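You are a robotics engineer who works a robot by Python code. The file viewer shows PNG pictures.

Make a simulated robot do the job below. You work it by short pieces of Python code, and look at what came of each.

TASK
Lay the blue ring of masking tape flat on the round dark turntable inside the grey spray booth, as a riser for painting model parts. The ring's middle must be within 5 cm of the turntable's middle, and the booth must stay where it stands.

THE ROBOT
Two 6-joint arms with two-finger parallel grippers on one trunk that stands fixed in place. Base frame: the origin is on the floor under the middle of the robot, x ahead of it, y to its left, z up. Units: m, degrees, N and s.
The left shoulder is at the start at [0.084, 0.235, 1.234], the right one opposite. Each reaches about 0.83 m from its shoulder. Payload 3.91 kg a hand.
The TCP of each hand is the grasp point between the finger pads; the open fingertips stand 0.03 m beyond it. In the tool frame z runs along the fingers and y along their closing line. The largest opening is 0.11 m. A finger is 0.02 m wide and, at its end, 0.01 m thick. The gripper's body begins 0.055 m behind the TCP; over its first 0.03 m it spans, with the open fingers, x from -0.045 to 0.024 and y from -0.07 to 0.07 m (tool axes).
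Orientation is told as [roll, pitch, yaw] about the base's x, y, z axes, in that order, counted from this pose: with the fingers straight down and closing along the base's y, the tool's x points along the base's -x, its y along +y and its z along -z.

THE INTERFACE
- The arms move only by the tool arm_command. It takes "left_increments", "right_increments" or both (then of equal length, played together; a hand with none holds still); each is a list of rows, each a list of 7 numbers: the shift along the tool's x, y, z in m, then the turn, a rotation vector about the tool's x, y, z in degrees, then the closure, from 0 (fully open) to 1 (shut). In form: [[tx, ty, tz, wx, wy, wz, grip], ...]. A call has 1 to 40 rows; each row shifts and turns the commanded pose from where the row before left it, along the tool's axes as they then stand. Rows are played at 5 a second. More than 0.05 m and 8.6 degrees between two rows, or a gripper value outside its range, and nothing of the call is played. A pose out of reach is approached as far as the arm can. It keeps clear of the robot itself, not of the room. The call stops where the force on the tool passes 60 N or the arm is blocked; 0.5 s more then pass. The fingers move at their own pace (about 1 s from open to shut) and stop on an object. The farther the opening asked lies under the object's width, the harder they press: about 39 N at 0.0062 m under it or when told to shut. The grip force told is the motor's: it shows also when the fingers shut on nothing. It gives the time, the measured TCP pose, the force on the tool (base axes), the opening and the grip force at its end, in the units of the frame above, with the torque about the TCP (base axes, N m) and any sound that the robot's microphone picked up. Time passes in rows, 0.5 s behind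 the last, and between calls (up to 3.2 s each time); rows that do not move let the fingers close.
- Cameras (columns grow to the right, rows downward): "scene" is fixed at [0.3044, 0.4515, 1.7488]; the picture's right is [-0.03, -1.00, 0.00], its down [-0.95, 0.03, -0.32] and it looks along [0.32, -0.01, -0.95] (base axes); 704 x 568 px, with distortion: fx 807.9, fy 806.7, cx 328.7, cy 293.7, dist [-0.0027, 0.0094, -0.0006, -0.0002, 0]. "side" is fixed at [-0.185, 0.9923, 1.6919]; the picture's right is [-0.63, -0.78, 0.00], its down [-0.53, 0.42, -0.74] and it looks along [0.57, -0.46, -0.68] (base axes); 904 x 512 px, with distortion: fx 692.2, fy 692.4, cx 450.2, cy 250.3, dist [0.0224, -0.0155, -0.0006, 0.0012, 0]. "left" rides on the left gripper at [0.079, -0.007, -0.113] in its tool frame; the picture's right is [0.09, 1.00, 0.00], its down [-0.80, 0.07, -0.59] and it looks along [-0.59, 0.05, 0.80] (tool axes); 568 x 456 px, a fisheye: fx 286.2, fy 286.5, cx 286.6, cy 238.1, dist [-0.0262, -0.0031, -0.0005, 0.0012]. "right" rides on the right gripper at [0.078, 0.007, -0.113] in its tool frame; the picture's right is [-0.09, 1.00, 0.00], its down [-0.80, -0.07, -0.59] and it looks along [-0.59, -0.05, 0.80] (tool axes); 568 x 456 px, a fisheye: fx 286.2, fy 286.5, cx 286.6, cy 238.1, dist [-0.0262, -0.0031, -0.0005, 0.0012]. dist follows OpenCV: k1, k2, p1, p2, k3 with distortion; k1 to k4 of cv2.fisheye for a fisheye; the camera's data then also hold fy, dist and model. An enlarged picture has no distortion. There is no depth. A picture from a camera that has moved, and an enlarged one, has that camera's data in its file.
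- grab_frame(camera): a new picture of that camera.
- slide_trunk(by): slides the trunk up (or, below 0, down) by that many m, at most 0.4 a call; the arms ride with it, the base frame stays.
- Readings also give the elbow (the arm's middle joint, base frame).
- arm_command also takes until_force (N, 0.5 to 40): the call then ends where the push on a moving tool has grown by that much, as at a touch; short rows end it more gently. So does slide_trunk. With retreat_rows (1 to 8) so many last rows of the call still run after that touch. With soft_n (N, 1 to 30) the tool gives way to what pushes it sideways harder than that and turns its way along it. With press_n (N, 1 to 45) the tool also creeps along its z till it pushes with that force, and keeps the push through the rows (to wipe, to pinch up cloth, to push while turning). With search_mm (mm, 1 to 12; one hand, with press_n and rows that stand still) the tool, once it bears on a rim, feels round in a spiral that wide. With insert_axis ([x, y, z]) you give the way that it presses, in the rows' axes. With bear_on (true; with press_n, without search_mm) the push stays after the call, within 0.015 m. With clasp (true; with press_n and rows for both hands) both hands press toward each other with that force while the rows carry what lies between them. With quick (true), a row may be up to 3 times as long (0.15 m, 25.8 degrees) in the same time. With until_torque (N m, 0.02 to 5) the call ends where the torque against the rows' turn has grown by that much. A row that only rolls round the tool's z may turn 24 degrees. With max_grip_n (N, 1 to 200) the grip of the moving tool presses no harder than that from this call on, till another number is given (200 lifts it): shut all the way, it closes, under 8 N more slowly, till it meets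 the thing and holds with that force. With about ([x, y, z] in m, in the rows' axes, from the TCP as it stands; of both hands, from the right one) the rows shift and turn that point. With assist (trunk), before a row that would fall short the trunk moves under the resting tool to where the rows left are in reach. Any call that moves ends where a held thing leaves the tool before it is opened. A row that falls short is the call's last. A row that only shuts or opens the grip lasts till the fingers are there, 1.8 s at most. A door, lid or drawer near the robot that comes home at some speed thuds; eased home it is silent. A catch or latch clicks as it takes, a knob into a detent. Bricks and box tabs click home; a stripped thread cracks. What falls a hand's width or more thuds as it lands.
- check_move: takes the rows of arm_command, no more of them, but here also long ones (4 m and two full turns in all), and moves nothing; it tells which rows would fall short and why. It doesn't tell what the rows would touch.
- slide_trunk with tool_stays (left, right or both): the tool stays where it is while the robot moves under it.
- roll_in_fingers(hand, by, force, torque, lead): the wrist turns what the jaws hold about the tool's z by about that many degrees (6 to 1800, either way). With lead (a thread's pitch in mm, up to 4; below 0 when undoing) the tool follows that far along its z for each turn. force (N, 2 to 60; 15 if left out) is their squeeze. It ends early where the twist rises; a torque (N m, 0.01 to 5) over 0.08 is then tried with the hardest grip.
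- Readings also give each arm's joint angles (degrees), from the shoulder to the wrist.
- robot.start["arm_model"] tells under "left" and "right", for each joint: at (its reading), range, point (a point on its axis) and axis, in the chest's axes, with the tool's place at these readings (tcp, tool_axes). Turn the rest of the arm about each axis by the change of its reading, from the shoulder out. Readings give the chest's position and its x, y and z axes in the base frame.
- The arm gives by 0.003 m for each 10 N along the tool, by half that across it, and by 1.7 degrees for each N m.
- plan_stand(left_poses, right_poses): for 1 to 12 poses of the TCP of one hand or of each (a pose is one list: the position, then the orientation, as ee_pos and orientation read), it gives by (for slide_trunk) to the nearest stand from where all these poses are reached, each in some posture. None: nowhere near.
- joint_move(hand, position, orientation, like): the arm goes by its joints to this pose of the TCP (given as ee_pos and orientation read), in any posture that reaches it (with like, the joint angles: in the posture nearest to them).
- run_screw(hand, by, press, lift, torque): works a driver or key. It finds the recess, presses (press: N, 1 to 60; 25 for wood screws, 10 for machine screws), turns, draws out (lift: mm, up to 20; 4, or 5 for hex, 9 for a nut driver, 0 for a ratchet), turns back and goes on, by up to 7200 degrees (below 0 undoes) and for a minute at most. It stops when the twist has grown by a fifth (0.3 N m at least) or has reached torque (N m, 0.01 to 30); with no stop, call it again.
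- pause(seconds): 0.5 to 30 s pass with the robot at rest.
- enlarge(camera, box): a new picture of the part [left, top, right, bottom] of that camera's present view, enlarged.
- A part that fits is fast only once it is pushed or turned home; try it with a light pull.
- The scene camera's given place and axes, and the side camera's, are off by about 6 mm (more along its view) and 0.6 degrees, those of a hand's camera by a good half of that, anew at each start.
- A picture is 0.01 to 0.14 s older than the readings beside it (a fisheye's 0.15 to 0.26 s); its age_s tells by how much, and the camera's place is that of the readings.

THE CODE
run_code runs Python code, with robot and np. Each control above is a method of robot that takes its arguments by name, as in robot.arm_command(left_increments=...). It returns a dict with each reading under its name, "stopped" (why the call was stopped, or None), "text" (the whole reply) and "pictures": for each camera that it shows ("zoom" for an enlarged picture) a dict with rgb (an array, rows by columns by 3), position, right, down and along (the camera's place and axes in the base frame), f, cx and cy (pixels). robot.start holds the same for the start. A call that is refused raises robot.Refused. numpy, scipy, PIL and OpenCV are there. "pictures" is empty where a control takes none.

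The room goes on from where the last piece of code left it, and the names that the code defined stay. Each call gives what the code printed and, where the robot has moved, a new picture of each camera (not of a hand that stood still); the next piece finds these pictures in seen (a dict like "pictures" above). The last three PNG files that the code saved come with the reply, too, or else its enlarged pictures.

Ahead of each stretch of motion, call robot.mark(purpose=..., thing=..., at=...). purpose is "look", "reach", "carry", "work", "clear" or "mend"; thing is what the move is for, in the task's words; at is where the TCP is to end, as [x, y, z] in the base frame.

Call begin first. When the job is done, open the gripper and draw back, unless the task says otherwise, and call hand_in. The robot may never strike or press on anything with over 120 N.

Request:
begin()

```text
The code runs in /workdir/runs/start0.
clock: 0.0
left_ee_pos: [0.3946, 0.4516, 1.0477]
left_orientation: [-0.1, 0.0, 0.0]
left_contact_force: [-0.1, 0.2, -0.2]
left_ft_torque: [-0.01, -0.01, -0.02]
left_gripper_width: 0.11
left_gripper_force: 0.0
left_joint angles: [12.8, 75.9, 0.0, 116.7, 83.2, -107.2, 30.3]
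left_elbow: [0.1416, 0.5725, 1.1558]
right_ee_pos: [0.5959, 0.0678, 0.9884]
right_orientation: [-0.2, 0.1, 0.1]
right_contact_force: [-0.9, 0.1, -0.3]
right_ft_torque: [-0.01, -0.02, 0.01]
right_gripper_width: 0.11
right_gripper_force: 0.1
right_joint angles: [61.0, -21.1, 0.0, 57.3, -4.5, -115.1, 28.6]
right_elbow: [0.3521, -0.064, 1.0751]
trunk travel left (down, up): [-0.729, 0.211]
chest position: [0.0042, 0.0044, 1.2347]
chest axes: [[1.0, -0.0002, -0.0039], [0.0002, 1.0, -0.0028], [0.0039, 0.0028, 1.0]]
at 0 s; pictures: scene, right, left, side
```

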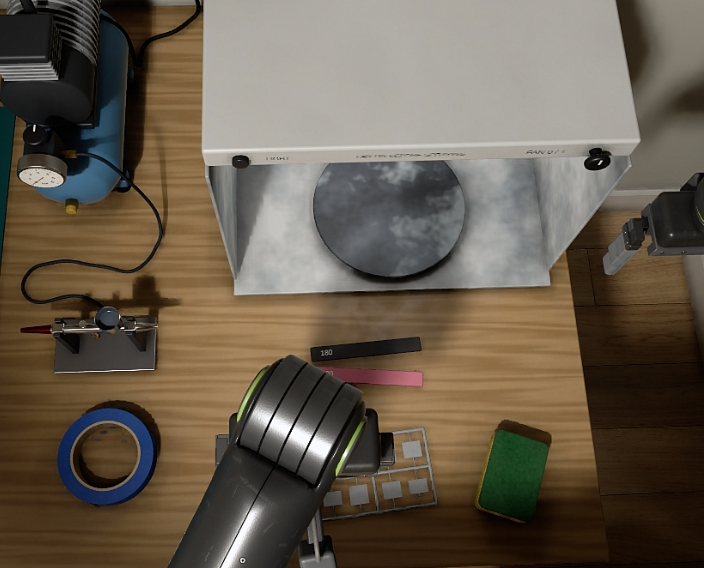

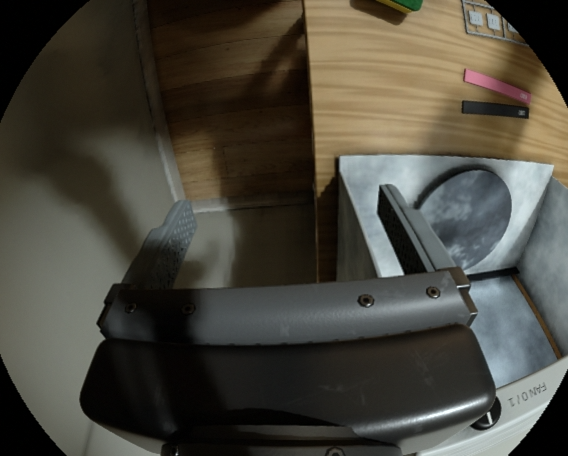

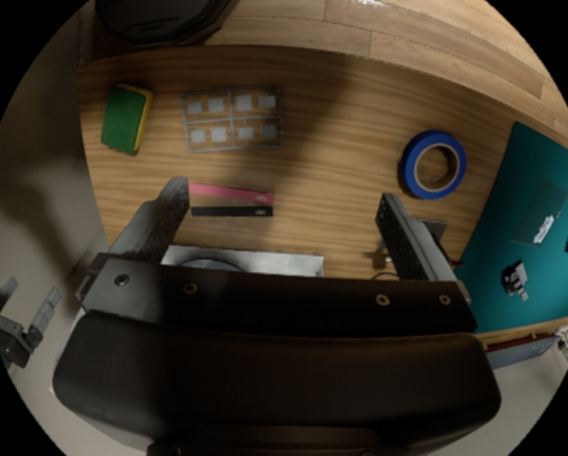

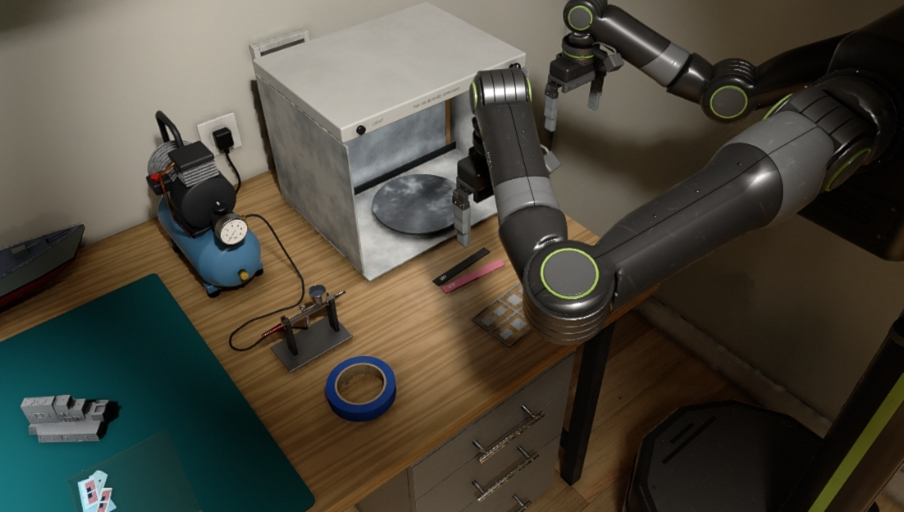

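```python
import json
s=robot.start
for k,v in s.items():
    if k=='pictures':
        for c,p in v.items():
            print(c,{kk:(vv if kk!='rgb' else vv.shape) for kk,vv in p.items()})
    else: print(k,v)
```

```text
stopped None
text clock: 0.0
left_ee_pos: [0.3946, 0.4516, 1.0477]
left_orientation: [-0.1, 0.0, 0.0]
left_contact_force: [-0.1, 0.2, -0.2]
left_ft_torque: [-0.01, -0.01, -0.02]
left_gripper_width: 0.11
left_gripper_force: 0.0
left_joint angles: [12.8, 75.9, 0.0, 116.7, 83.2, -107.2, 30.3]
left_elbow: [0.1416, 0.5725, 1.1558]
right_ee_pos: [0.5959, 0.0678, 0.9884]
right_orientation: [-0.2, 0.1, 0.1]
right_contact_force: [-0.9, 0.1, -0.3]
right_ft_torque: [-0.01, -0.02, 0.01]
right_gripper_width: 0.11
right_gripper_force: 0.1
right_joint angles: [61.0, -21.1, 0.0, 57.3, -4.5, -115.1, 28.6]
right_elbow: [0.3521, -0.064, 1.0751]
trunk travel left (down, up): [-0.729, 0.211]
chest position: [0.0042, 0.0044, 1.2347]
chest axes: [[1.0, -0.0002, -0.0039], [0.0002, 1.0, -0.0028], [0.0039, 0.0028, 1.0]]
clock 0.0
left_ee_pos [0.3946, 0.4516, 1.0477]
left_orientation [-0.1, 0.0, 0.0]
left_contact_force [-0.1, 0.2, -0.2]
left_ft_torque [-0.01, -0.01, -0.02]
left_gripper_width 0.11
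left_gripper_force 0.0
left_joint angles [12.8, 75.9, 0.0, 116.7, 83.2, -107.2, 30.3]
left_elbow [0.1416, 0.5725, 1.1558]
right_ee_pos [0.5959, 0.0678, 0.9884]
right_orientation [-0.2, 0.1, 0.1]
right_contact_force [-0.9, 0.1, -0.3]
right_ft_torque [-0.01, -0.02, 0.01]
right_gripper_width 0.11
right_gripper_force 0.1
right_joint angles [61.0, -21.1, 0.0, 57.3, -4.5, -115.1, 28.6]
right_elbow [0.3521, -0.064, 1.0751]
trunk travel left (down, up) [-0.729, 0.211]
chest position [0.0042, 0.0044, 1.2347]
chest axes [[1.0, -0.0002, -0.0039], [0.0002, 1.0, -0.0028], [0.0039, 0.0028, 1.0]]
scene {'position': array([0.3044, 0.4515, 1.7488]), 'right': array([-0.0304, -0.9995,  0.    ]), 'down': array([-0.9461,  0.0287, -0.3225]), 'along': array([ 0.3224, -0.0098, -0.9466]), 'f': 807.9, 'cx': 328.7, 'cy': 293.7, 'fy': 806.7, 'dist': array([-0.0027,  0.0094, -0.0006, -0.0002,  0.    ]), 'model': 'radial', 'age_s': 0.039, 'rgb': (568, 704, 3)}
right {'position': array([0.5176, 0.0735, 1.1012]), 'right': array([ 0.0889,  0.9961, -0.0019]), 'down': array([ 0.8017, -0.0704,  0.5936]), 'along': array([ 0.5911, -0.0544, -0.8048]), 'f': 286.2, 'cx': 286.6, 'cy': 238.1, 'fy': 286.5, 'dist': array([-0.0262, -0.0031, -0.0005,  0.0012]), 'model': 'fisheye', 'age_s': 0.207, 'rgb': (456, 568, 3)}
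left {'position': array([0.3162, 0.4453, 1.1607]), 'right': array([-8.720e-02,  9.962e-01,  9.000e-04]), 'down': array([0.8016, 0.0698, 0.5938]), 'along': array([ 0.5914,  0.0525, -0.8047]), 'f': 286.2, 'cx': 286.6, 'cy': 238.1, 'fy': 286.5, 'dist': array([-0.0262, -0.0031, -0.0005,  0.0012]), 'model': 'fisheye', 'age_s': 0.172, 'rgb': (456, 568, 3)}
side {'position': array([-0.185 ,  0.9923,  1.6919]), 'right': array([-0.6272, -0.7789,  0.    ]), 'down': array([-0.5262,  0.4238, -0.7372]), 'along': array([ 0.5742, -0.4624, -0.6756]), 'f': 692.2, 'cx': 450.2, 'cy': 250.3, 'fy': 692.4, 'dist': array([ 0.0224, -0.0155, -0.0006,  0.0012,  0.    ]), 'model': 'radial', 'age_s': 0.035, 'rgb': (512, 904, 3)}
arm_model {'left': {'at': [12.84, 75.88, 0.0, 116.69, 83.16, -107.2, 30.34], 'range': [[-66.0, 170.0], [-23.0, 147.0], [0.0, 0.0], [2.0, 144.0], [-164.0, 164.0], [-115.0, 115.0], [-172.0, 172.0]], 'point': [[0.0751, 0.1615, 0.0009], [0.079, 0.2314, 0.0016], [0.0902, 0.333, -0.0225], [0.1358, 0.5689, -0.0743], [0.2228, 0.5408, -0.0487], [0.385, 0.4453, 0.0102], [0.3853, 0.4455, -0.0448]], 'axis': [[0.001, -0.9682, -0.2501], [0.9741, -0.0556, 0.2191], [0.0, 0.0, 0.0], [0.1992, -0.2468, -0.9484], [-0.8223, 0.4843, -0.2987], [-0.5055, -0.8628, -0.0071], [-0.0063, -0.0046, 1.0]], 'slides': [False, False, False, False, False, False, False], 'tcp': [0.3862, 0.4461, -0.1798], 'tool_axes': [[-1.0, 0.0005, -0.0063], [0.0004, 1.0, 0.0046], [0.0063, 0.0046, -1.0]]}, 'right': {'at': [60.98, -21.06, 0.0, 57.25, -4.46, -115.14, 28.6], 'range': [[-66.0, 170.0], [-23.0, 147.0], [0.0, 0.0], [2.0, 144.0], [-164.0, 164.0], [-115.0, 115.0], [-172.0, 172.0]], 'point': [[0.0751, -0.1685, 0.0], [0.0903, -0.2363, 0.0085], [0.1653, -0.1875, -0.0463], [0.3502, -0.0694, -0.1573], [0.4305, -0.0239, -0.1352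], [0.5866, 0.0612, -0.05], [0.587, 0.0614, -0.1049]], 'axis': [[-0.001, -0.9696, 0.2447], [-0.4817, -0.214, -0.8498], [0.0, 0.0, 0.0], [0.5066, -0.8593, -0.0709], [0.792, 0.4313, 0.4322], [0.4786, -0.878, -0.0008], [0.0068, 0.0046, -1.0]], 'slides': [False, False, False, False, False, False, False], 'tcp': [0.5879, 0.0621, -0.2399], 'tool_axes': [[-1.0, 0.0002, -0.0068], [0.0002, 1.0, 0.0046], [0.0068, 0.0046, -1.0]]}}
at 0 s; pictures: none, as the robot has not moved
```

```python
from PIL import Image
import cv2
Z={}
def zoom(cam,box,name):
    r=robot.enlarge(camera=cam,box=box)
    p=r['pictures']['zoom']; Z[name]=p
    Image.fromarray(p['rgb']).save(name+'.png')
    print(name,{kk:(vv if kk!='rgb' else vv.shape) for kk,vv in p.items()})
    return p
zoom('scene',[30,380,190,530],'ring_scene')
zoom('side',[300,335,420,440],'ring_side')
zoom('left',[380,110,490,220],'ring_left')
```

```text
ring_scene {'position': array([0.3044, 0.4515, 1.7488]), 'right': array([-0.0304, -0.9995,  0.    ]), 'down': array([-0.9461,  0.0287, -0.3225]), 'along': array([ 0.3224, -0.0098, -0.9466]), 'f': 3061.1, 'cx': 1180.8, 'cy': -327.9, 'age_s': 0.039, 'rgb': (570, 704, 3)}
ring_side {'position': array([-0.185 ,  0.9923,  1.6919]), 'right': array([-0.6272, -0.7789,  0.    ]), 'down': array([-0.5262,  0.4238, -0.7372]), 'along': array([ 0.5742, -0.4624, -0.6756]), 'f': 3387.5, 'cx': 893.3, 'cy': -414.4, 'age_s': 0.035, 'rgb': (513, 904, 3)}
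ring_left {'position': array([0.3162, 0.4453, 1.1607]), 'right': array([-8.720e-02,  9.962e-01,  9.000e-04]), 'down': array([0.8016, 0.0698, 0.5938]), 'along': array([ 0.5914,  0.0525, -0.8047]), 'f': 890.0, 'cx': -302.7, 'cy': 586.9, 'age_s': 0.172, 'rgb': (568, 568, 3)}
at 0 s; pictures: ring_scene.png, ring_side.png, ring_left.png
```

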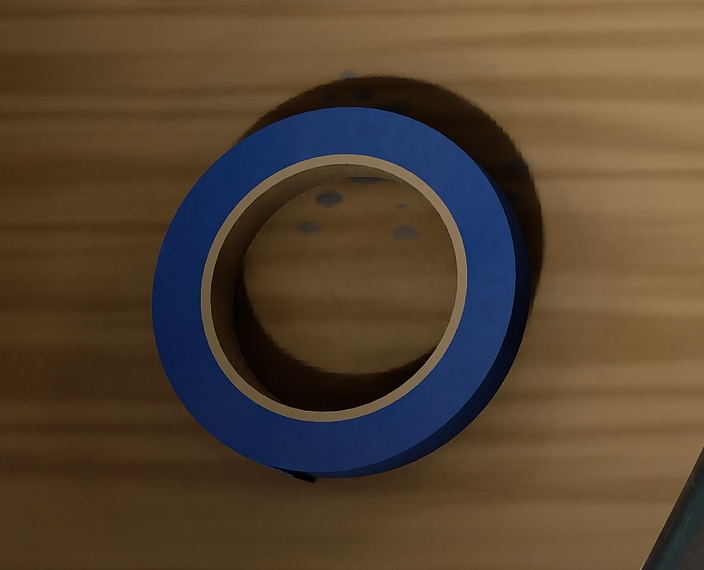

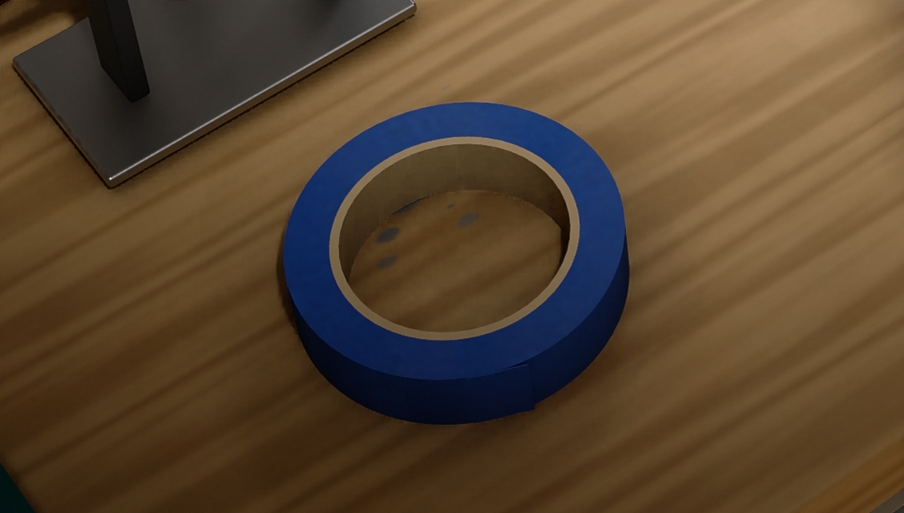

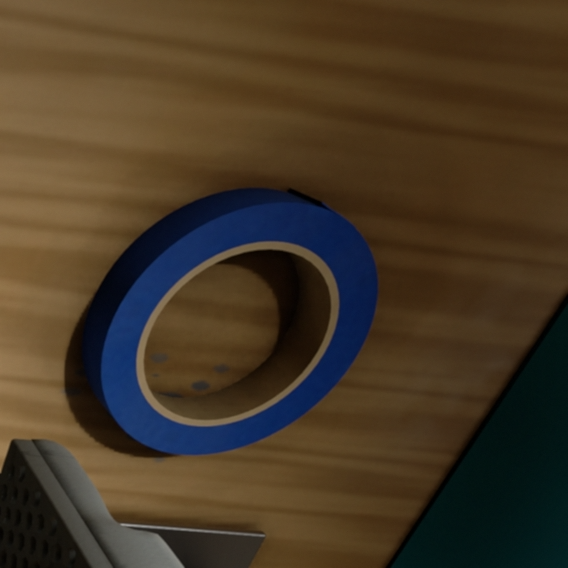

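```python
zoom('scene',[180,100,660,320],'booth_scene')
zoom('side',[230,0,560,300],'booth_side')
zoom('right',[320,130,568,420],'booth_right')
```

```text
booth_scene {'position': array([0.3044, 0.4515, 1.7488]), 'right': array([-0.0304, -0.9995,  0.    ]), 'down': array([-0.9461,  0.0287, -0.3225]), 'along': array([ 0.3224, -0.0098, -0.9466]), 'f': 1184.4, 'cx': 217.9, 'cy': 407.5, 'age_s': 0.039, 'rgb': (570, 704, 3)}
booth_side {'position': array([-0.185 ,  0.9923,  1.6919]), 'right': array([-0.6272, -0.7789,  0.    ]), 'down': array([-0.5262,  0.4238, -0.7372]), 'along': array([ 0.5742, -0.4624, -0.6756]), 'f': 1187.0, 'cx': 546.5, 'cy': 427.6, 'age_s': 0.035, 'rgb': (513, 904, 3)}
booth_right {'position': array([0.5176, 0.0735, 1.1012]), 'right': array([ 0.0889,  0.9961, -0.0019]), 'down': array([ 0.8017, -0.0704,  0.5936]), 'along': array([ 0.5911, -0.0544, -0.8048]), 'f': 200.6, 'cx': 137.7, 'cy': 137.7, 'age_s': 0.207, 'rgb': (568, 568, 3)}
at 0 s; pictures: booth_scene.png, booth_side.png, booth_right.png
```

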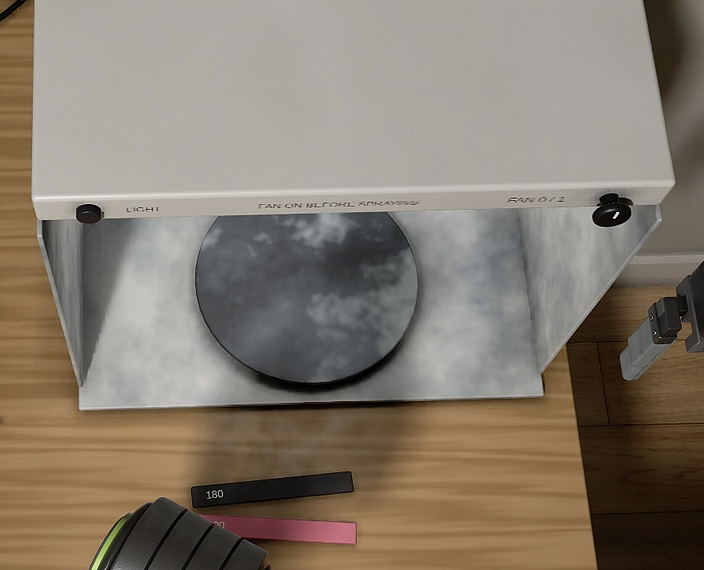

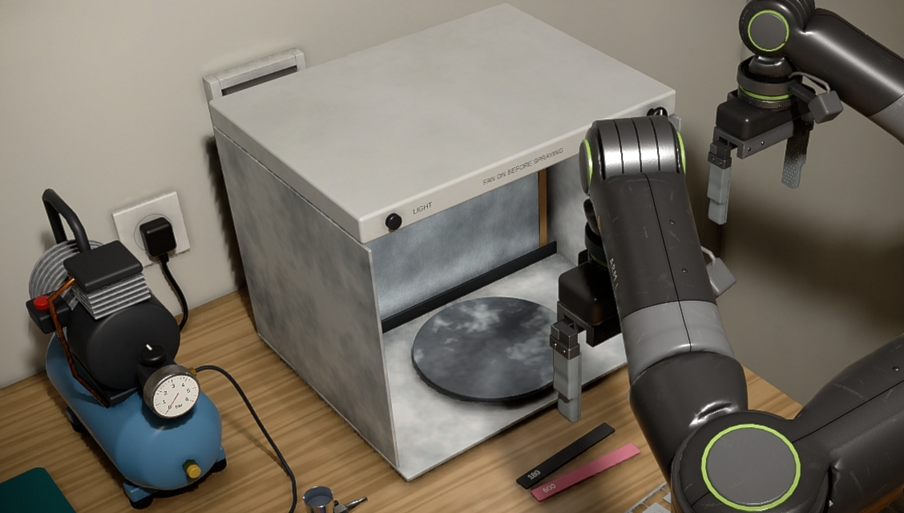

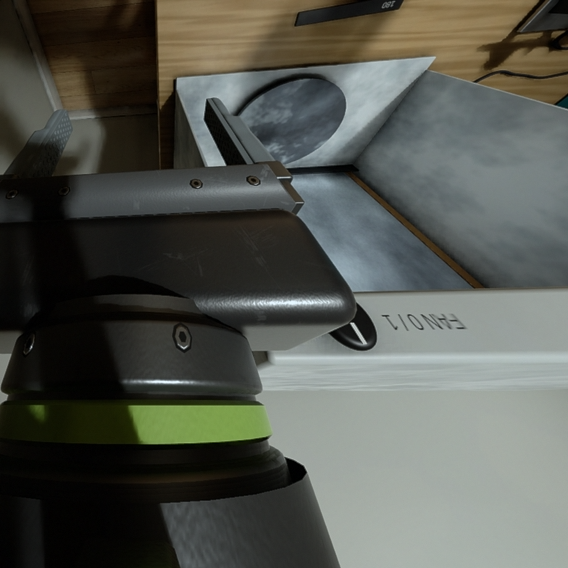

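```python
def ray(p,u,v):
    if 'dist' in p and p.get('model') is not None:
        K=np.array([[p['f'],0,p['cx']],[0,p.get('fy',p['f']),p['cy']],[0,0,1.]])
        pt=np.array([[[u,v]]],float)
        if p['model']=='fisheye': x,y=cv2.fisheye.undistortPoints(pt,K,np.array(p['dist']))[0,0]
        else: x,y=cv2.undistortPoints(pt,K,np.array(p['dist']))[0,0]
    else:
        x=(u-p['cx'])/p['f']; y=(v-p['cy'])/p['f']
    d=x*np.array(p['right'])+y*np.array(p['down'])+np.array(p['along'])
    return np.array(p['position']),d/np.linalg.norm(d)
def tri(obs):
    A=np.zeros((3,3));b=np.zeros(3);R=[]
    for p,u,v in obs:
        o,d=ray(p,u,v);M=np.eye(3)-np.outer(d,d);A+=M;b+=M@o;R.append((o,M))
    X=np.linalg.solve(A,b)
    return X.round(4),[round(float(np.linalg.norm(M@(X-o))),4) for o,M in R]
def onz(p,u,v,z):
    o,d=ray(p,u,v); return o+d*(z-o[2])/d[2]
def proj(p,X):
    X=np.atleast_2d(X)-np.array(p['position'])
    c=np.stack([X@p['right'],X@p['down'],X@p['along']],1)
    if p.get('model') is not None:
        K=np.array([[p['f'],0,p['cx']],[0,p.get('fy',p['f']),p['cy']],[0,0,1.]])
        if p['model']=='fisheye':
            r=np.hypot(c[:,0],c[:,1]);th=np.arctan2(r,c[:,2]);k=p['dist']
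            td=th*(1+k[0]*th**2+k[1]*th**4+k[2]*th**6+k[3]*th**8)
            return np.stack([K[0,0]*td*c[:,0]/r+K[0,2],K[1,1]*td*c[:,1]/r+K[1,2]],1)
        return cv2.projectPoints(c,np.zeros(3),np.zeros(3),K,np.array(p['dist']))[0][:,0]
    return np.stack([p['f']*c[:,0]/c[:,2]+p['cx'],p['f']*c[:,1]/c[:,2]+p['cy']],1)
rs,rd,rl=Z['ring_scene'],Z['ring_side'],Z['ring_left']
bs,bd,br=Z['booth_scene'],Z['booth_side'],Z['booth_right']
print('spot1',tri([(rs,328,198),(rd,388,235),(rl,200,385)]))
print('spot2',tri([(rs,307,228),(rd,386,263),(rl,222,369)]))
print('spot3',tri([(rs,405,233),(rd,468,220),(rl,158,358)]))
print('ringtop',tri([(rs,334,288),(rd,454,238),(rl,238,333)]))
print('floor FL',tri([(bs,80,409),(bd,408,479),(br,436,57)]))
print('floor FR',tri([(bs,543,394),(br,176,79)]))
print('roof FL top',tri([(bs,33,197),(bd,359,221)]))
print('roof FL bottom',tri([(bs,37,219),(bd,362,243)]))
print('roof FR top',tri([(bs,674,181),(bd,675,90)]))
print('light btn',tri([(bs,89,214),(bd,394,221)]))
print('black stick L',tri([(bs,191,487),(bd,517,480)]))
print('black stick R',tri([(bs,354,491),(bd,614,431),(br,298,12)]))
```

```text
spot1 (array([0.4636, 0.702 , 0.7706]), [0.0166, 0.0122, 0.0073])
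spot2 (array([0.4546, 0.7085, 0.7705]), [0.0162, 0.0123, 0.0072])
spot3 (array([0.4522, 0.6774, 0.7701]), [0.0163, 0.012, 0.0075])
ringtop (array([0.4318, 0.6932, 0.7936]), [0.0158, 0.0113, 0.0066])
floor FL (array([0.6393, 0.5445, 0.7672]), [0.0175, 0.0159, 0.0081])
floor FR (array([0.6659, 0.1366, 0.7064]), [0.0022, 0.0022])
roof FL top (array([0.6567, 0.5476, 1.0993]), [0.0104, 0.0104])
roof FL bottom (array([0.6539, 0.5485, 1.0767]), [0.01, 0.01])
roof FR top (array([0.655 , 0.1528, 1.1021]), [0.0106, 0.0106])
light btn (array([0.65  , 0.5145, 1.0888]), [0.0101, 0.0101])
black stick L (array([0.5512, 0.4574, 0.7873]), [0.0138, 0.0138])
black stick R (array([0.5604, 0.3093, 0.7562]), [0.0167, 0.0145, 0.0064])
at 0 s; pictures: none, as the robot has not moved
```

```python
zoom('scene',[290,320,610,560],'mid_scene')
zoom('left',[90,70,340,290],'mid_left')
zoom('right',[330,0,560,190],'mid_right')
```

```text
mid_scene {'position': array([0.3044, 0.4515, 1.7488]), 'right': array([-0.0304, -0.9995,  0.    ]), 'down': array([-0.9461,  0.0287, -0.3225]), 'along': array([ 0.3224, -0.0098, -0.9466]), 'f': 1776.0, 'cx': 85.1, 'cy': -37.8, 'age_s': 0.039, 'rgb': (570, 704, 3)}
mid_left {'position': array([0.3162, 0.4453, 1.1607]), 'right': array([-8.720e-02,  9.962e-01,  9.000e-04]), 'down': array([0.8016, 0.0698, 0.5938]), 'along': array([ 0.5914,  0.0525, -0.8047]), 'f': 462.4, 'cx': 467.4, 'cy': 431.7, 'age_s': 0.172, 'rgb': (568, 568, 3)}
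mid_right {'position': array([0.5176, 0.0735, 1.1012]), 'right': array([ 0.0889,  0.9961, -0.0019]), 'down': array([ 0.8017, -0.0704,  0.5936]), 'along': array([ 0.5911, -0.0544, -0.8048]), 'f': 285.4, 'cx': -44.2, 'cy': 611.8, 'age_s': 0.207, 'rgb': (568, 568, 3)}
at 0 s; pictures: mid_scene.png, mid_left.png, mid_right.png
```

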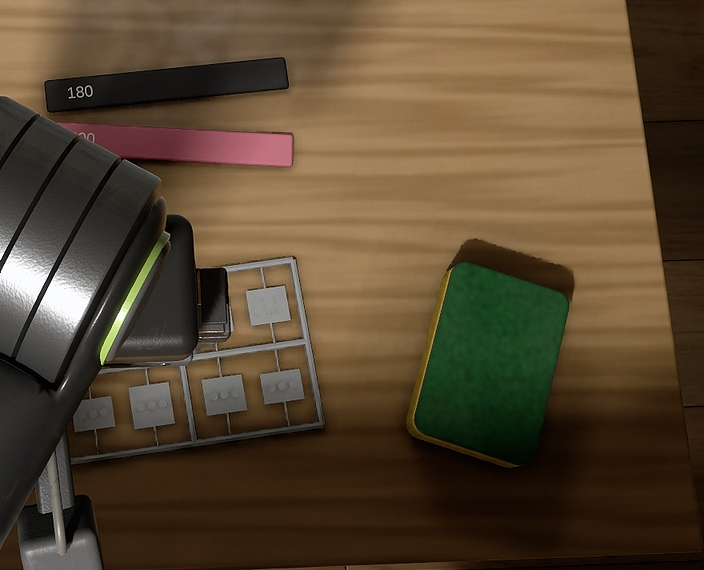

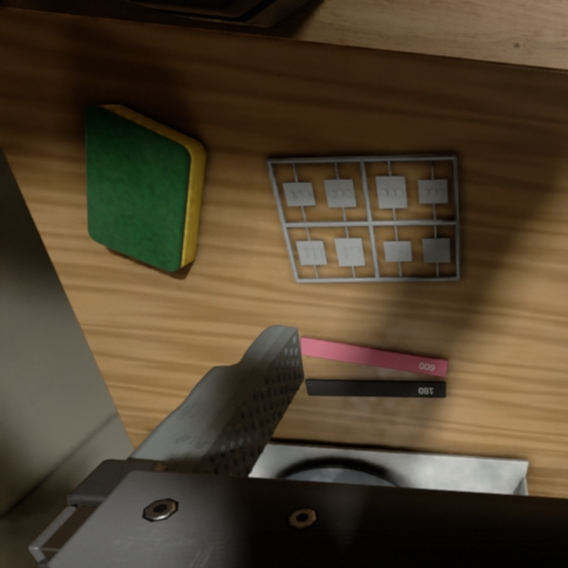

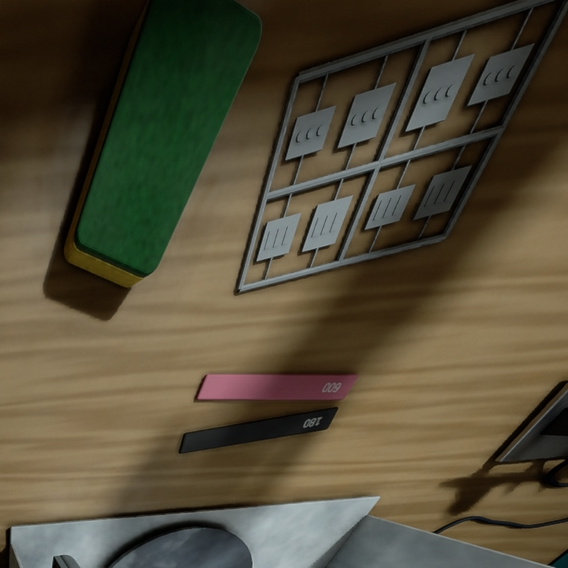

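```python
zoom('side',[360,170,560,360],'mid_side')
zoom('side',[520,40,640,150],'rg_side')
zoom('scene',[580,170,704,290],'rg_scene')
```

```text
mid_side {'position': array([-0.185 ,  0.9923,  1.6919]), 'right': array([-0.6272, -0.7789,  0.    ]), 'down': array([-0.5262,  0.4238, -0.7372]), 'along': array([ 0.5742, -0.4624, -0.6756]), 'f': 1869.8, 'cx': 425.6, 'cy': 216.7, 'age_s': 0.035, 'rgb': (513, 904, 3)}
rg_side {'position': array([-0.185 ,  0.9923,  1.6919]), 'right': array([-0.6272, -0.7789,  0.    ]), 'down': array([-0.5262,  0.4238, -0.7372]), 'along': array([ 0.5742, -0.4624, -0.6756]), 'f': 3238.2, 'cx': -153.3, 'cy': 980.5, 'age_s': 0.035, 'rgb': (513, 904, 3)}
rg_scene {'position': array([0.3044, 0.4515, 1.7488]), 'right': array([-0.0304, -0.9995,  0.    ]), 'down': array([-0.9461,  0.0287, -0.3225]), 'along': array([ 0.3224, -0.0098, -0.9466]), 'f': 3826.4, 'cx': -1086.3, 'cy': 586.6, 'age_s': 0.039, 'rgb': (570, 704, 3)}
at 0 s; pictures: mid_side.png, rg_side.png, rg_scene.png
```

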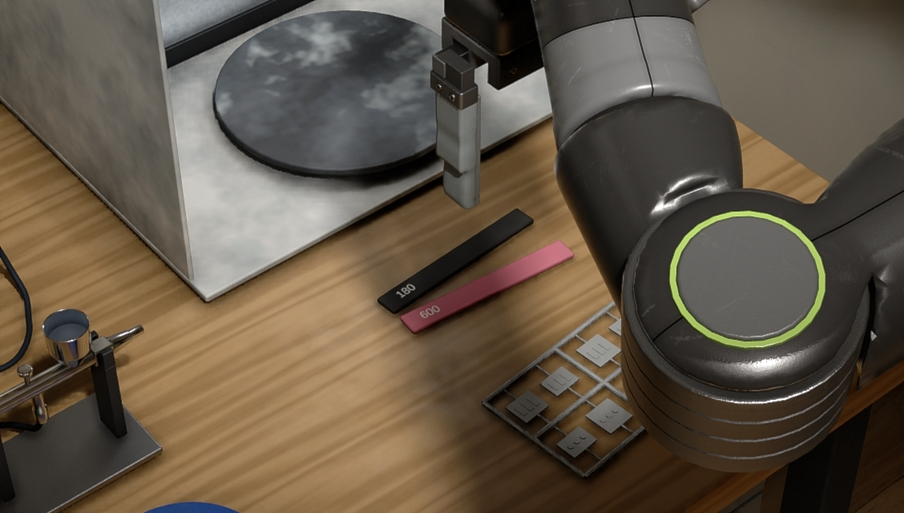

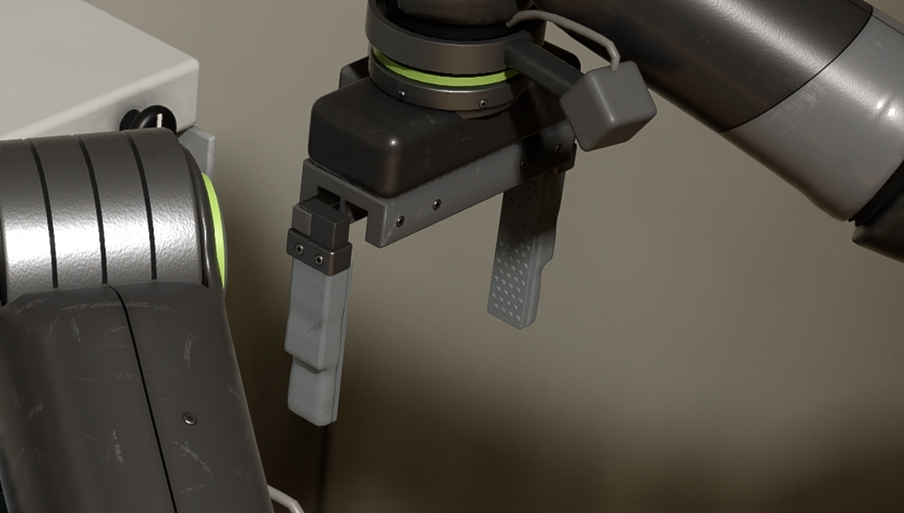

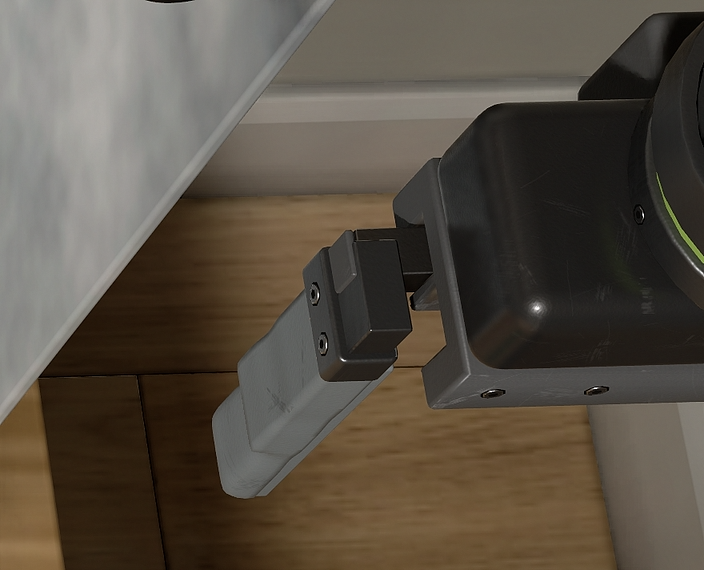

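```python
from scipy.optimize import least_squares
from scipy.spatial.transform import Rotation as Rot
P0=robot.start['pictures']
Z.update({'full_'+k:v for k,v in P0.items()})
def camof(n): return n.split('_')[1]
obs={
'spot1':[('ring_scene',328,198),('ring_side',388,235),('ring_left',200,385)],
'spot2':[('ring_scene',307,228),('ring_side',386,263),('ring_left',222,369)],
'spot3':[('ring_scene',405,233),('ring_side',468,220),('ring_left',158,358)],
'bFL':[('mid_scene',45,81),('mid_side',378,300),('mid_left',447,397),('mid_right',328,429)],
'bNL':[('mid_scene',48,112),('mid_side',393,312),('mid_left',446,381),('mid_right',339,407)],
'bFR':[('mid_scene',285,58),('mid_side',517,209),('mid_left',309,395),('mid_right',179,452)],
'bNR':[('mid_scene',288,87),('mid_side',533,221),('mid_left',305,379),('mid_right',184,433)],
'pFR':[('mid_scene',293,133),('mid_side',559,240),('mid_right',197,400)],
'pNR':[('mid_scene',292,166),('mid_side',574,255),('mid_right',205,375)],
'pFL':[('mid_side',401,317),('mid_left',447,377),('mid_right',346,399)],
'pNL':[('mid_side',414,332),('mid_left',448,360),('mid_right',358,374)],
'sFR':[('mid_scene',295,258),('mid_left',297,281),('mid_right',239,291)],
'sNR':[('mid_scene',324,427),('mid_left',269,159),('mid_right',298,75)],
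'sFL':[('mid_side',484,403),('mid_left',459,279),('mid_right',444,239)],
'sNL':[('mid_side',585,475),('mid_left',456,157)],
'sC':[('mid_side',601,384),('mid_left',371,223),('mid_right',376,165)],
'floorFL':[('booth_scene',80,409),('mid_side',207,299),('mid_left',528,461),('mid_right',380,496)],
'floorFR':[('booth_scene',543,394),('mid_right',11,527)],
'roofFLt':[('booth_scene',33,197),('booth_side',359,221)],
'roofFLb':[('booth_scene',37,219),('booth_side',362,243)],
'roofFRt':[('booth_scene',674,181),('booth_side',675,90)],
'btn':[('booth_scene',89,214),('booth_side',394,221)],
'scr1':[('rg_side',400,220),('rg_scene',492,393),('full_right',433,292)],
'scr2':[('rg_side',436,204),('rg_scene',596,390),('full_right',366,300)],
'fs1':[('rg_side',299,249),('rg_scene',314,293)],
'fs2':[('rg_side',319,259),('rg_scene',322,344)],
'rtipL':[('rg_side',312,414),('rg_scene',240,452),('full_right',388,187)],
'rtipR':[('rg_side',511,319),('full_right',184,203)],
'ltipL':[('mid_side',462,199),('full_left',390,195)],
}
known={'rtipL':np.array([0.5959,0.0678+0.06,0.9884-0.03]),'rtipR':np.array([0.5959,0.0678-0.06,0.9884-0.03]),'ltipL':np.array([0.3946,0.4516+0.06,1.0477-0.03])}
cams=['scene','side','left','right']
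def corr(p,c):
    R=Rot.from_rotvec(c[3:]).as_matrix();q=dict(p)
    q['position']=np.array(p['position'])+c[:3]
    for k in('right','down','along'): q[k]=R@np.array(p[k])
    return q
names=list(obs)
X0=np.array([tri([(Z[n],u,v) for n,u,v in obs[k]])[0] for k in names])
flat=['bFL','bNL','bFR','bNR','pFR','pNR','pFL','pNL','sFR','sNR','sFL','sNL','sC','floorFL','floorFR']
def res(x):
    C={c:x[6*i:6*i+6] for i,c in enumerate(cams)};zt=x[24];X=x[25:].reshape(-1,3);r=[]
    for c in cams:
        sp,sr=(0.007,0.6) if c in('scene','side') else (0.0035,0.35)
        r+=list(C[c][:3]/sp)+list(np.degrees(C[c][3:])/sr)
    for k,Xi in zip(names,X):
        for n,u,v in obs[k]:
            p=corr(Z[n],C[camof(n)])
            sg=max(1.5,p['f']/1200)
            if 'tip' in k: sg*=4 if 'full' in n else 2
            r+=list((proj(p,Xi)[0]-[u,v])/sg)
        if k in known: r+=list((Xi-known[k])/0.002)
        if k.startswith('spot'): r.append((Xi[2]-zt)/0.0005)
        if k in flat: r.append((Xi[2]-zt-0.003)/0.0012)
    return np.array(r)
sol=least_squares(res,np.r_[np.zeros(24),0.75,X0.ravel()],loss='soft_l1')
x=sol.x;C={c:x[6*i:6*i+6] for i,c in enumerate(cams)};zt=x[24]
print('cost',sol.cost,'table z',zt)
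cov=np.linalg.inv(sol.jac.T@sol.jac);sd=np.sqrt(np.diag(cov));print('sd zt',sd[24])
for c in cams: print(c,C[c][:3].round(4),np.degrees(C[c][3:]).round(2))
for i,(k,Xi) in enumerate(zip(names,x[25:].reshape(-1,3))):
    print(k,Xi.round(4),sd[25+3*i:28+3*i].round(4),[np.round(proj(corr(Z[n],C[camof(n)]),Xi)[0]-[u,v],1).tolist() for n,u,v in obs[k]])
```

```text
cost 17.805715298238344 table z 0.7585903750301818
sd zt 0.002801005065516742
scene [ 0.0048 -0.0067  0.0008] [-0.9   0.24 -0.3 ]
side [0.0006 0.0034 0.0022] [ 0.27 -0.31  0.09]
left [ 0.0025 -0.0016 -0.0006] [-0.27  0.05  0.07]
right [-0.0019  0.0029  0.0007] [-0.26 -0.03  0.19]
spot1 [0.4717 0.6975 0.7586] [0.0027 0.0026 0.0028] [[0.9, 0.8], [-1.0, 0.8], [-0.1, 0.3]]
spot2 [0.4626 0.7041 0.7587] [0.0027 0.0026 0.0028] [[-0.3, -0.0], [-1.0, -0.0], [-0.5, -0.5]]
spot3 [0.4602 0.6724 0.7585] [0.0026 0.0024 0.0028] [[0.8, -0.6], [-0.1, -0.5], [0.5, -0.3]]
bFL [0.5696 0.4429 0.7614] [0.0024 0.0019 0.0029] [[0.0, 0.4], [-1.0, -0.4], [-0.8, 0.1], [0.1, -0.3]]
bNL [0.5519 0.4417 0.7614] [0.0024 0.0019 0.0029] [[0.1, -0.5], [0.9, 0.7], [0.1, 0.8], [0.4, -0.0]]
bFR [0.5792 0.304  0.7613] [0.0023 0.0019 0.0029] [[-0.0, 0.0], [0.3, -0.1], [-0.3, -0.5], [0.7, 0.9]]
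bNR [0.5619 0.3031 0.761 ] [0.0023 0.0019 0.0029] [[0.7, 0.2], [0.6, -0.1], [0.8, 0.4], [1.1, 0.6]]
pFR [0.5345 0.3028 0.7618] [0.0022 0.0019 0.0029] [[-0.2, 0.5], [-0.3, -0.3], [-0.5, 0.0]]
pNR [0.5161 0.3043 0.761 ] [0.0021 0.0019 0.0029] [[0.4, -0.3], [0.1, -0.1], [0.9, -0.1]]
pFL [0.5452 0.4417 0.7623] [0.0025 0.002  0.0029] [[-1.3, 0.1], [-0.5, -0.6], [-0.6, -0.6]]
pNL [0.5279 0.4421 0.7613] [0.0024 0.002  0.0029] [[0.8, 0.2], [0.1, 0.2], [0.5, 0.7]]
sFR [0.4637 0.307  0.7618] [0.0021 0.0019 0.0029] [[-0.5, 0.0], [-0.2, 0.5], [-0.7, -0.6]]
sNR [0.3723 0.2981 0.7619] [0.0021 0.002  0.0029] [[-0.7, -0.3], [-0.2, -0.2], [-0.6, -0.3]]
sFL [0.449  0.4467 0.7611] [0.0023 0.002  0.0029] [[-1.0, -1.5], [0.2, -0.2], [-0.4, -1.1]]
sNL [0.3588 0.4371 0.7618] [0.0022 0.0021 0.0029] [[-0.0, 0.3], [-0.2, 0.1]]
sC [0.4108 0.373  0.7606] [0.0021 0.0021 0.0029] [[2.2, -0.7], [0.8, 0.2], [0.6, 0.5]]
floorFL [0.6417 0.5383 0.7655] [0.0029 0.0021 0.0033] [[-0.2, 0.4], [-0.2, 0.8], [-0.1, -0.4], [-1.0, 0.4]]
floorFR [0.6444 0.1292 0.7618] [0.0027 0.0026 0.003 ] [[-0.7, 0.5], [-1.1, 0.5]]
roofFLt [0.6758 0.5376 1.0841] [0.0032 0.0024 0.0033] [[0.0, 0.1], [-0.1, -0.0]]
roofFLb [0.6729 0.5383 1.0609] [0.0032 0.0024 0.0034] [[-0.3, -0.4], [0.7, 0.3]]
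roofFRt [0.6739 0.1319 1.0884] [0.0031 0.0028 0.0035] [[0.1, 0.1], [-0.2, -0.0]]
btn [0.6687 0.5035 1.0735] [0.0031 0.0024 0.0033] [[-0.2, -0.2], [0.4, 0.2]]
scr1 [0.5744 0.1129 1.0524] [0.002 0.002 0.002] [[-0.3, 0.6], [1.0, -1.0], [0.2, -0.3]]
scr2 [0.5742 0.0925 1.0526] [0.0021 0.0021 0.0021] [[0.2, -0.1], [0.1, -0.5], [0.1, -0.1]]
fs1 [0.603  0.1383 1.0364] [0.0023 0.0023 0.0027] [[-0.2, -0.0], [0.1, 0.1]]
fs2 [0.5915 0.1387 1.0372] [0.0023 0.0023 0.0027] [[-0.3, -0.0], [0.1, 0.1]]
rtipL [0.5964 0.1277 0.9586] [0.0017 0.0016 0.0017] [[0.1, -0.4], [-1.0, 4.4], [-1.6, 10.8]]
rtipR [0.5953 0.0076 0.9582] [0.0018 0.0018 0.0018] [[1.0, 0.4], [3.0, 7.1]]
ltipL [0.3941 0.5118 1.0174] [0.0018 0.0017 0.0018] [[0.6, 0.4], [-0.6, 11.3]]
at 0 s; pictures: none, as the robot has not moved
```

```python
ZC={n:corr(p,C[camof(n)]) for n,p in Z.items()}
# ring: cardboard core outer edge = inner boundary of the blue area
def blue(p):
    a=p['rgb'].astype(int);return ((a[...,2]>a[...,0]+15)&(a[...,2]>a[...,1]+8)).astype(np.uint8)
edges={};outer={}
for n in['ring_scene','ring_side','ring_left']:
    m=cv2.morphologyEx(blue(Z[n]),cv2.MORPH_OPEN,np.ones((3,3)))
    cs,h=cv2.findContours(m,cv2.RETR_CCOMP,cv2.CHAIN_APPROX_NONE)
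    idx=np.argsort([-cv2.contourArea(c) for c in cs])
    outer[n]=cs[idx[0]][::8,0];edges[n]=cs[idx[1]][::8,0]
def fitcirc(E,x0):
    R={n:[ray(ZC[n],u,v) for u,v in e] for n,e in E.items()}
    def r(x):
        out=[]
        for n in R:
            for o,d in R[n]:
                P=o+d*(x[2]-o[2])/d[2];out.append(np.hypot(*(P[:2]-x[:2]))-x[3])
        return np.array(out)
    s=least_squares(r,x0,loss='soft_l1',f_scale=0.001);return s.x.round(4),np.std(s.fun).round(5)
rc,e=fitcirc(edges,[0.44,0.69,0.78,0.04]);print('core outer',rc,e)
for n,pts in {'ring_scene':[(153,310),(345,107),(515,270),(320,473),(211,300),(457,278)],'ring_side':[(284,250),(470,102),(625,230),(440,379),(339,245),(570,230)]}.items():
    print(n,[round(np.hypot(*(onz(ZC[n],u,v,rc[2])[:2]-rc[:2])),4) for u,v in pts])
for z in(0.755,0.758,0.761):print(z,np.hypot(*(onz(ZC['ring_side'],445,424,z)[:2]-rc[:2])),np.hypot(*(onz(ZC['ring_side'],470,190,z)[:2]-rc[:2])))
print('tab',onz(ZC['ring_side'],528,365,rc[2]),onz(ZC['ring_side'],535,408,zt))
for n,c,b in[('tt_scene','scene',[300,140,480,300]),('tt_side','side',[355,155,475,255]),('tt_right','right',[400,150,530,280])]:
    zoom(c,b,n);ZC[n]=corr(Z[n],C[c])
```

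```text
core outer [0.4405 0.6881 0.7835 0.0414] 0.00024
ring_scene [np.float64(0.0556), np.float64(0.0561), np.float64(0.0559), np.float64(0.0562), np.float64(0.0378), np.float64(0.038)]
ring_side [np.float64(0.0557), np.float64(0.0559), np.float64(0.0563), np.float64(0.0559), np.float64(0.0377), np.float64(0.0381)]
0.755 0.05353508452375458 0.04042813797629483
0.758 0.055533090081035366 0.03811734537607841
0.761 0.05753536858199793 0.03581187849532303
tab [0.38315769 0.69770005 0.7835    ] [0.38357184 0.69708679 0.75859038]
tt_scene {'position': array([0.3044, 0.4515, 1.7488]), 'right': array([-0.0304, -0.9995,  0.    ]), 'down': array([-0.9461,  0.0287, -0.3225]), 'along': array([ 0.3224, -0.0098, -0.9466]), 'f': 2870.9, 'cx': 134.0, 'cy': 546.9, 'age_s': 0.039, 'rgb': (570, 704, 3)}
tt_side {'position': array([-0.185 ,  0.9923,  1.6919]), 'right': array([-0.6272, -0.7789,  0.    ]), 'down': array([-0.5262,  0.4238, -0.7372]), 'along': array([ 0.5742, -0.4624, -0.6756]), 'f': 3554.1, 'cx': 632.7, 'cy': 488.8, 'age_s': 0.035, 'rgb': (513, 904, 3)}
tt_right {'position': array([0.5176, 0.0735, 1.1012]), 'right': array([ 0.0889,  0.9961, -0.0019]), 'down': array([ 0.8017, -0.0704,  0.5936]), 'along': array([ 0.5911, -0.0544, -0.8048]), 'f': 683.0, 'cx': -288.0, 'cy': 368.2, 'age_s': 0.207, 'rgb': (568, 568, 3)}
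at 0 s; pictures: tt_scene.png, tt_side.png, tt_right.png
```

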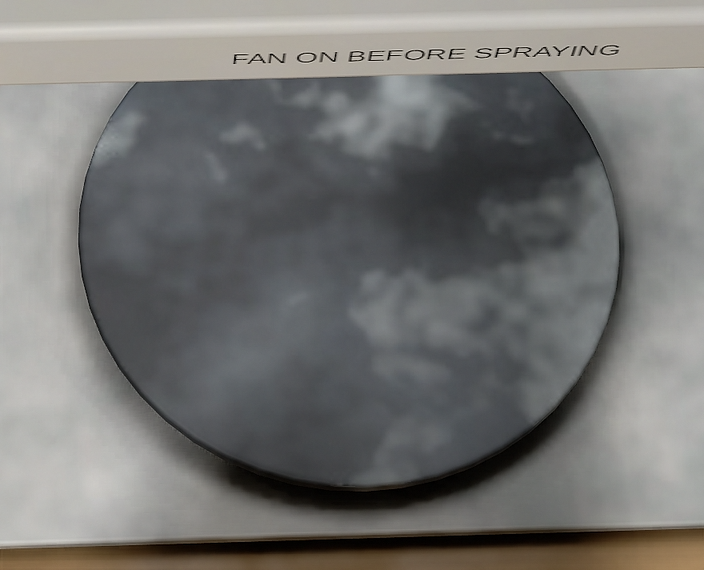

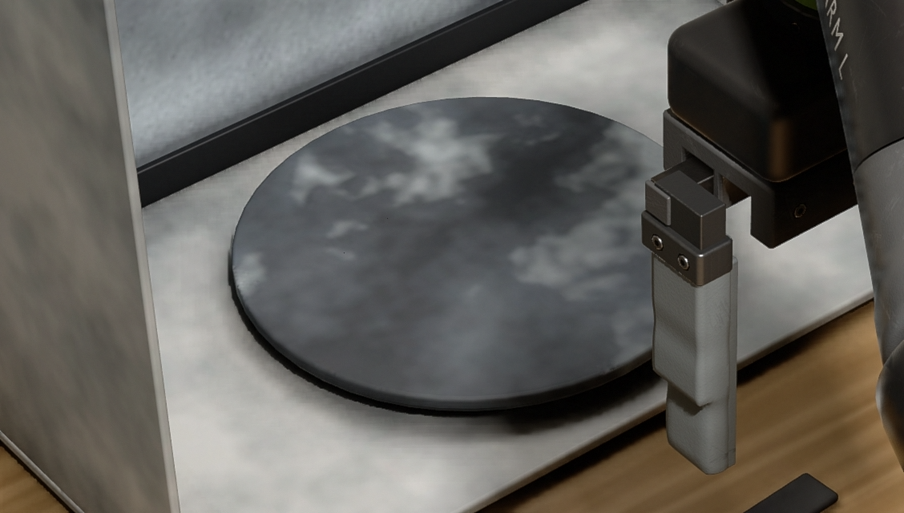

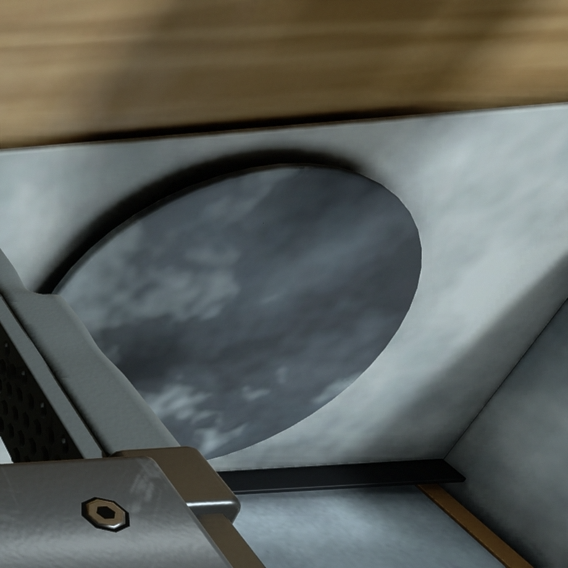

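```python
E={'tt_scene':[(79,240),(135,83),(543,73),(619,250),(350,485),(160,412),(95,150),(590,138)],
'tt_side':[(233,255),(480,97),(300,147),(600,115),(450,401),(300,357),(600,375)],
'tt_right':[(421,255),(310,167),(360,377),(215,458),(150,213),(400,200)]}
tc,e=fitcirc(E,[0.75,0.33,0.78,0.1]);print('turntable',tc,e)
print('tt spots',tri([(ZC['tt_scene'],240,133),(ZC['tt_side'],345,228),(ZC['tt_right'],256,394)]),tri([(ZC['tt_scene'],297,298),(ZC['tt_side'],473,292),(ZC['tt_right'],281,262)]))
print('wall L bottom front',onz(ZC['mid_side'],190,279,0.763),onz(ZC['booth_scene'],81,386,0.763))
print('wall L top front',tri([(ZC['booth_scene'],39,222),(ZC['booth_side'],369,249)]))
print('wall R bottom front',onz(ZC['booth_scene'],541,374,0.763))
print('back L bottom', onz(ZC['tt_right'],444,459,0.763))
print('roof back L',onz(ZC['booth_side'],209,101,1.086),'back R',onz(ZC['booth_side'],506,4,1.086))
print('airbrush cup',tri([(ZC['full_scene'],107,318),(ZC['full_side'],318,291)]))
print('airbrush tip',tri([(ZC['full_scene'],158,326),(ZC['full_side'],346,291)]))
print('airbrush tail',tri([(ZC['full_scene'],21,330),(ZC['full_side'],263,336)]))
print('stand',[onz(ZC['full_scene'],u,v,0.763).round(3) for u,v in[(54,372),(156,371),(158,316)]])
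print('desk edge',[onz(ZC['full_scene'],u,v,zt).round(3) for u,v in[(608,563),(570,255),(400,567)]])
print('gauge',tri([(ZC['full_scene'],42,177),(ZC['full_side'],233,232)]))
zoom('side',[420,30,760,370],'arm_side')
```

```text
turntable [0.7533 0.334  0.785  0.0995] 0.00072
tt spots (array([0.7934, 0.3719, 0.7862]), [0.0011, 0.0008, 0.0007]) (array([0.719 , 0.3565, 0.7861]), [0.0073, 0.0057, 0.0127])
wall L bottom front [0.66904485 0.53457745 0.763     ] [0.66426581 0.53750276 0.763     ]
wall L top front (array([0.671 , 0.5358, 1.0556]), [0.0025, 0.0025])
wall R bottom front [0.66334576 0.12834067 0.763     ]
back L bottom [0.88137544 0.54069601 0.763     ]
roof back L [0.9818243  0.53731538 1.086     ] back R [0.97935611 0.13178337 1.086     ]
airbrush cup (array([0.5812, 0.6706, 0.8733]), [0.0012, 0.0012])
airbrush tip (array([0.5804, 0.6199, 0.8406]), [0.0004, 0.0004])
airbrush tail (array([0.5803, 0.7783, 0.8398]), [0.0008, 0.0008])
stand [array([0.548, 0.762, 0.763]), array([0.546, 0.636, 0.763]), array([0.617, 0.636, 0.763])]
desk edge [array([0.299, 0.102, 0.759]), array([0.686, 0.096, 0.759]), array([0.304, 0.346, 0.759])]
gauge (array([0.728 , 0.735 , 0.9382]), [0.0004, 0.0004])
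arm_side {'position': array([-0.185 ,  0.9923,  1.6919]), 'right': array([-0.6272, -0.7789,  0.    ]), 'down': array([-0.5262,  0.4238, -0.7372]), 'along': array([ 0.5742, -0.4624, -0.6756]), 'f': 1046.3, 'cx': 241.8, 'cy': 332.0, 'age_s': 0.035, 'rgb': (513, 904, 3)}
at 0 s; pictures: arm_side.png
```

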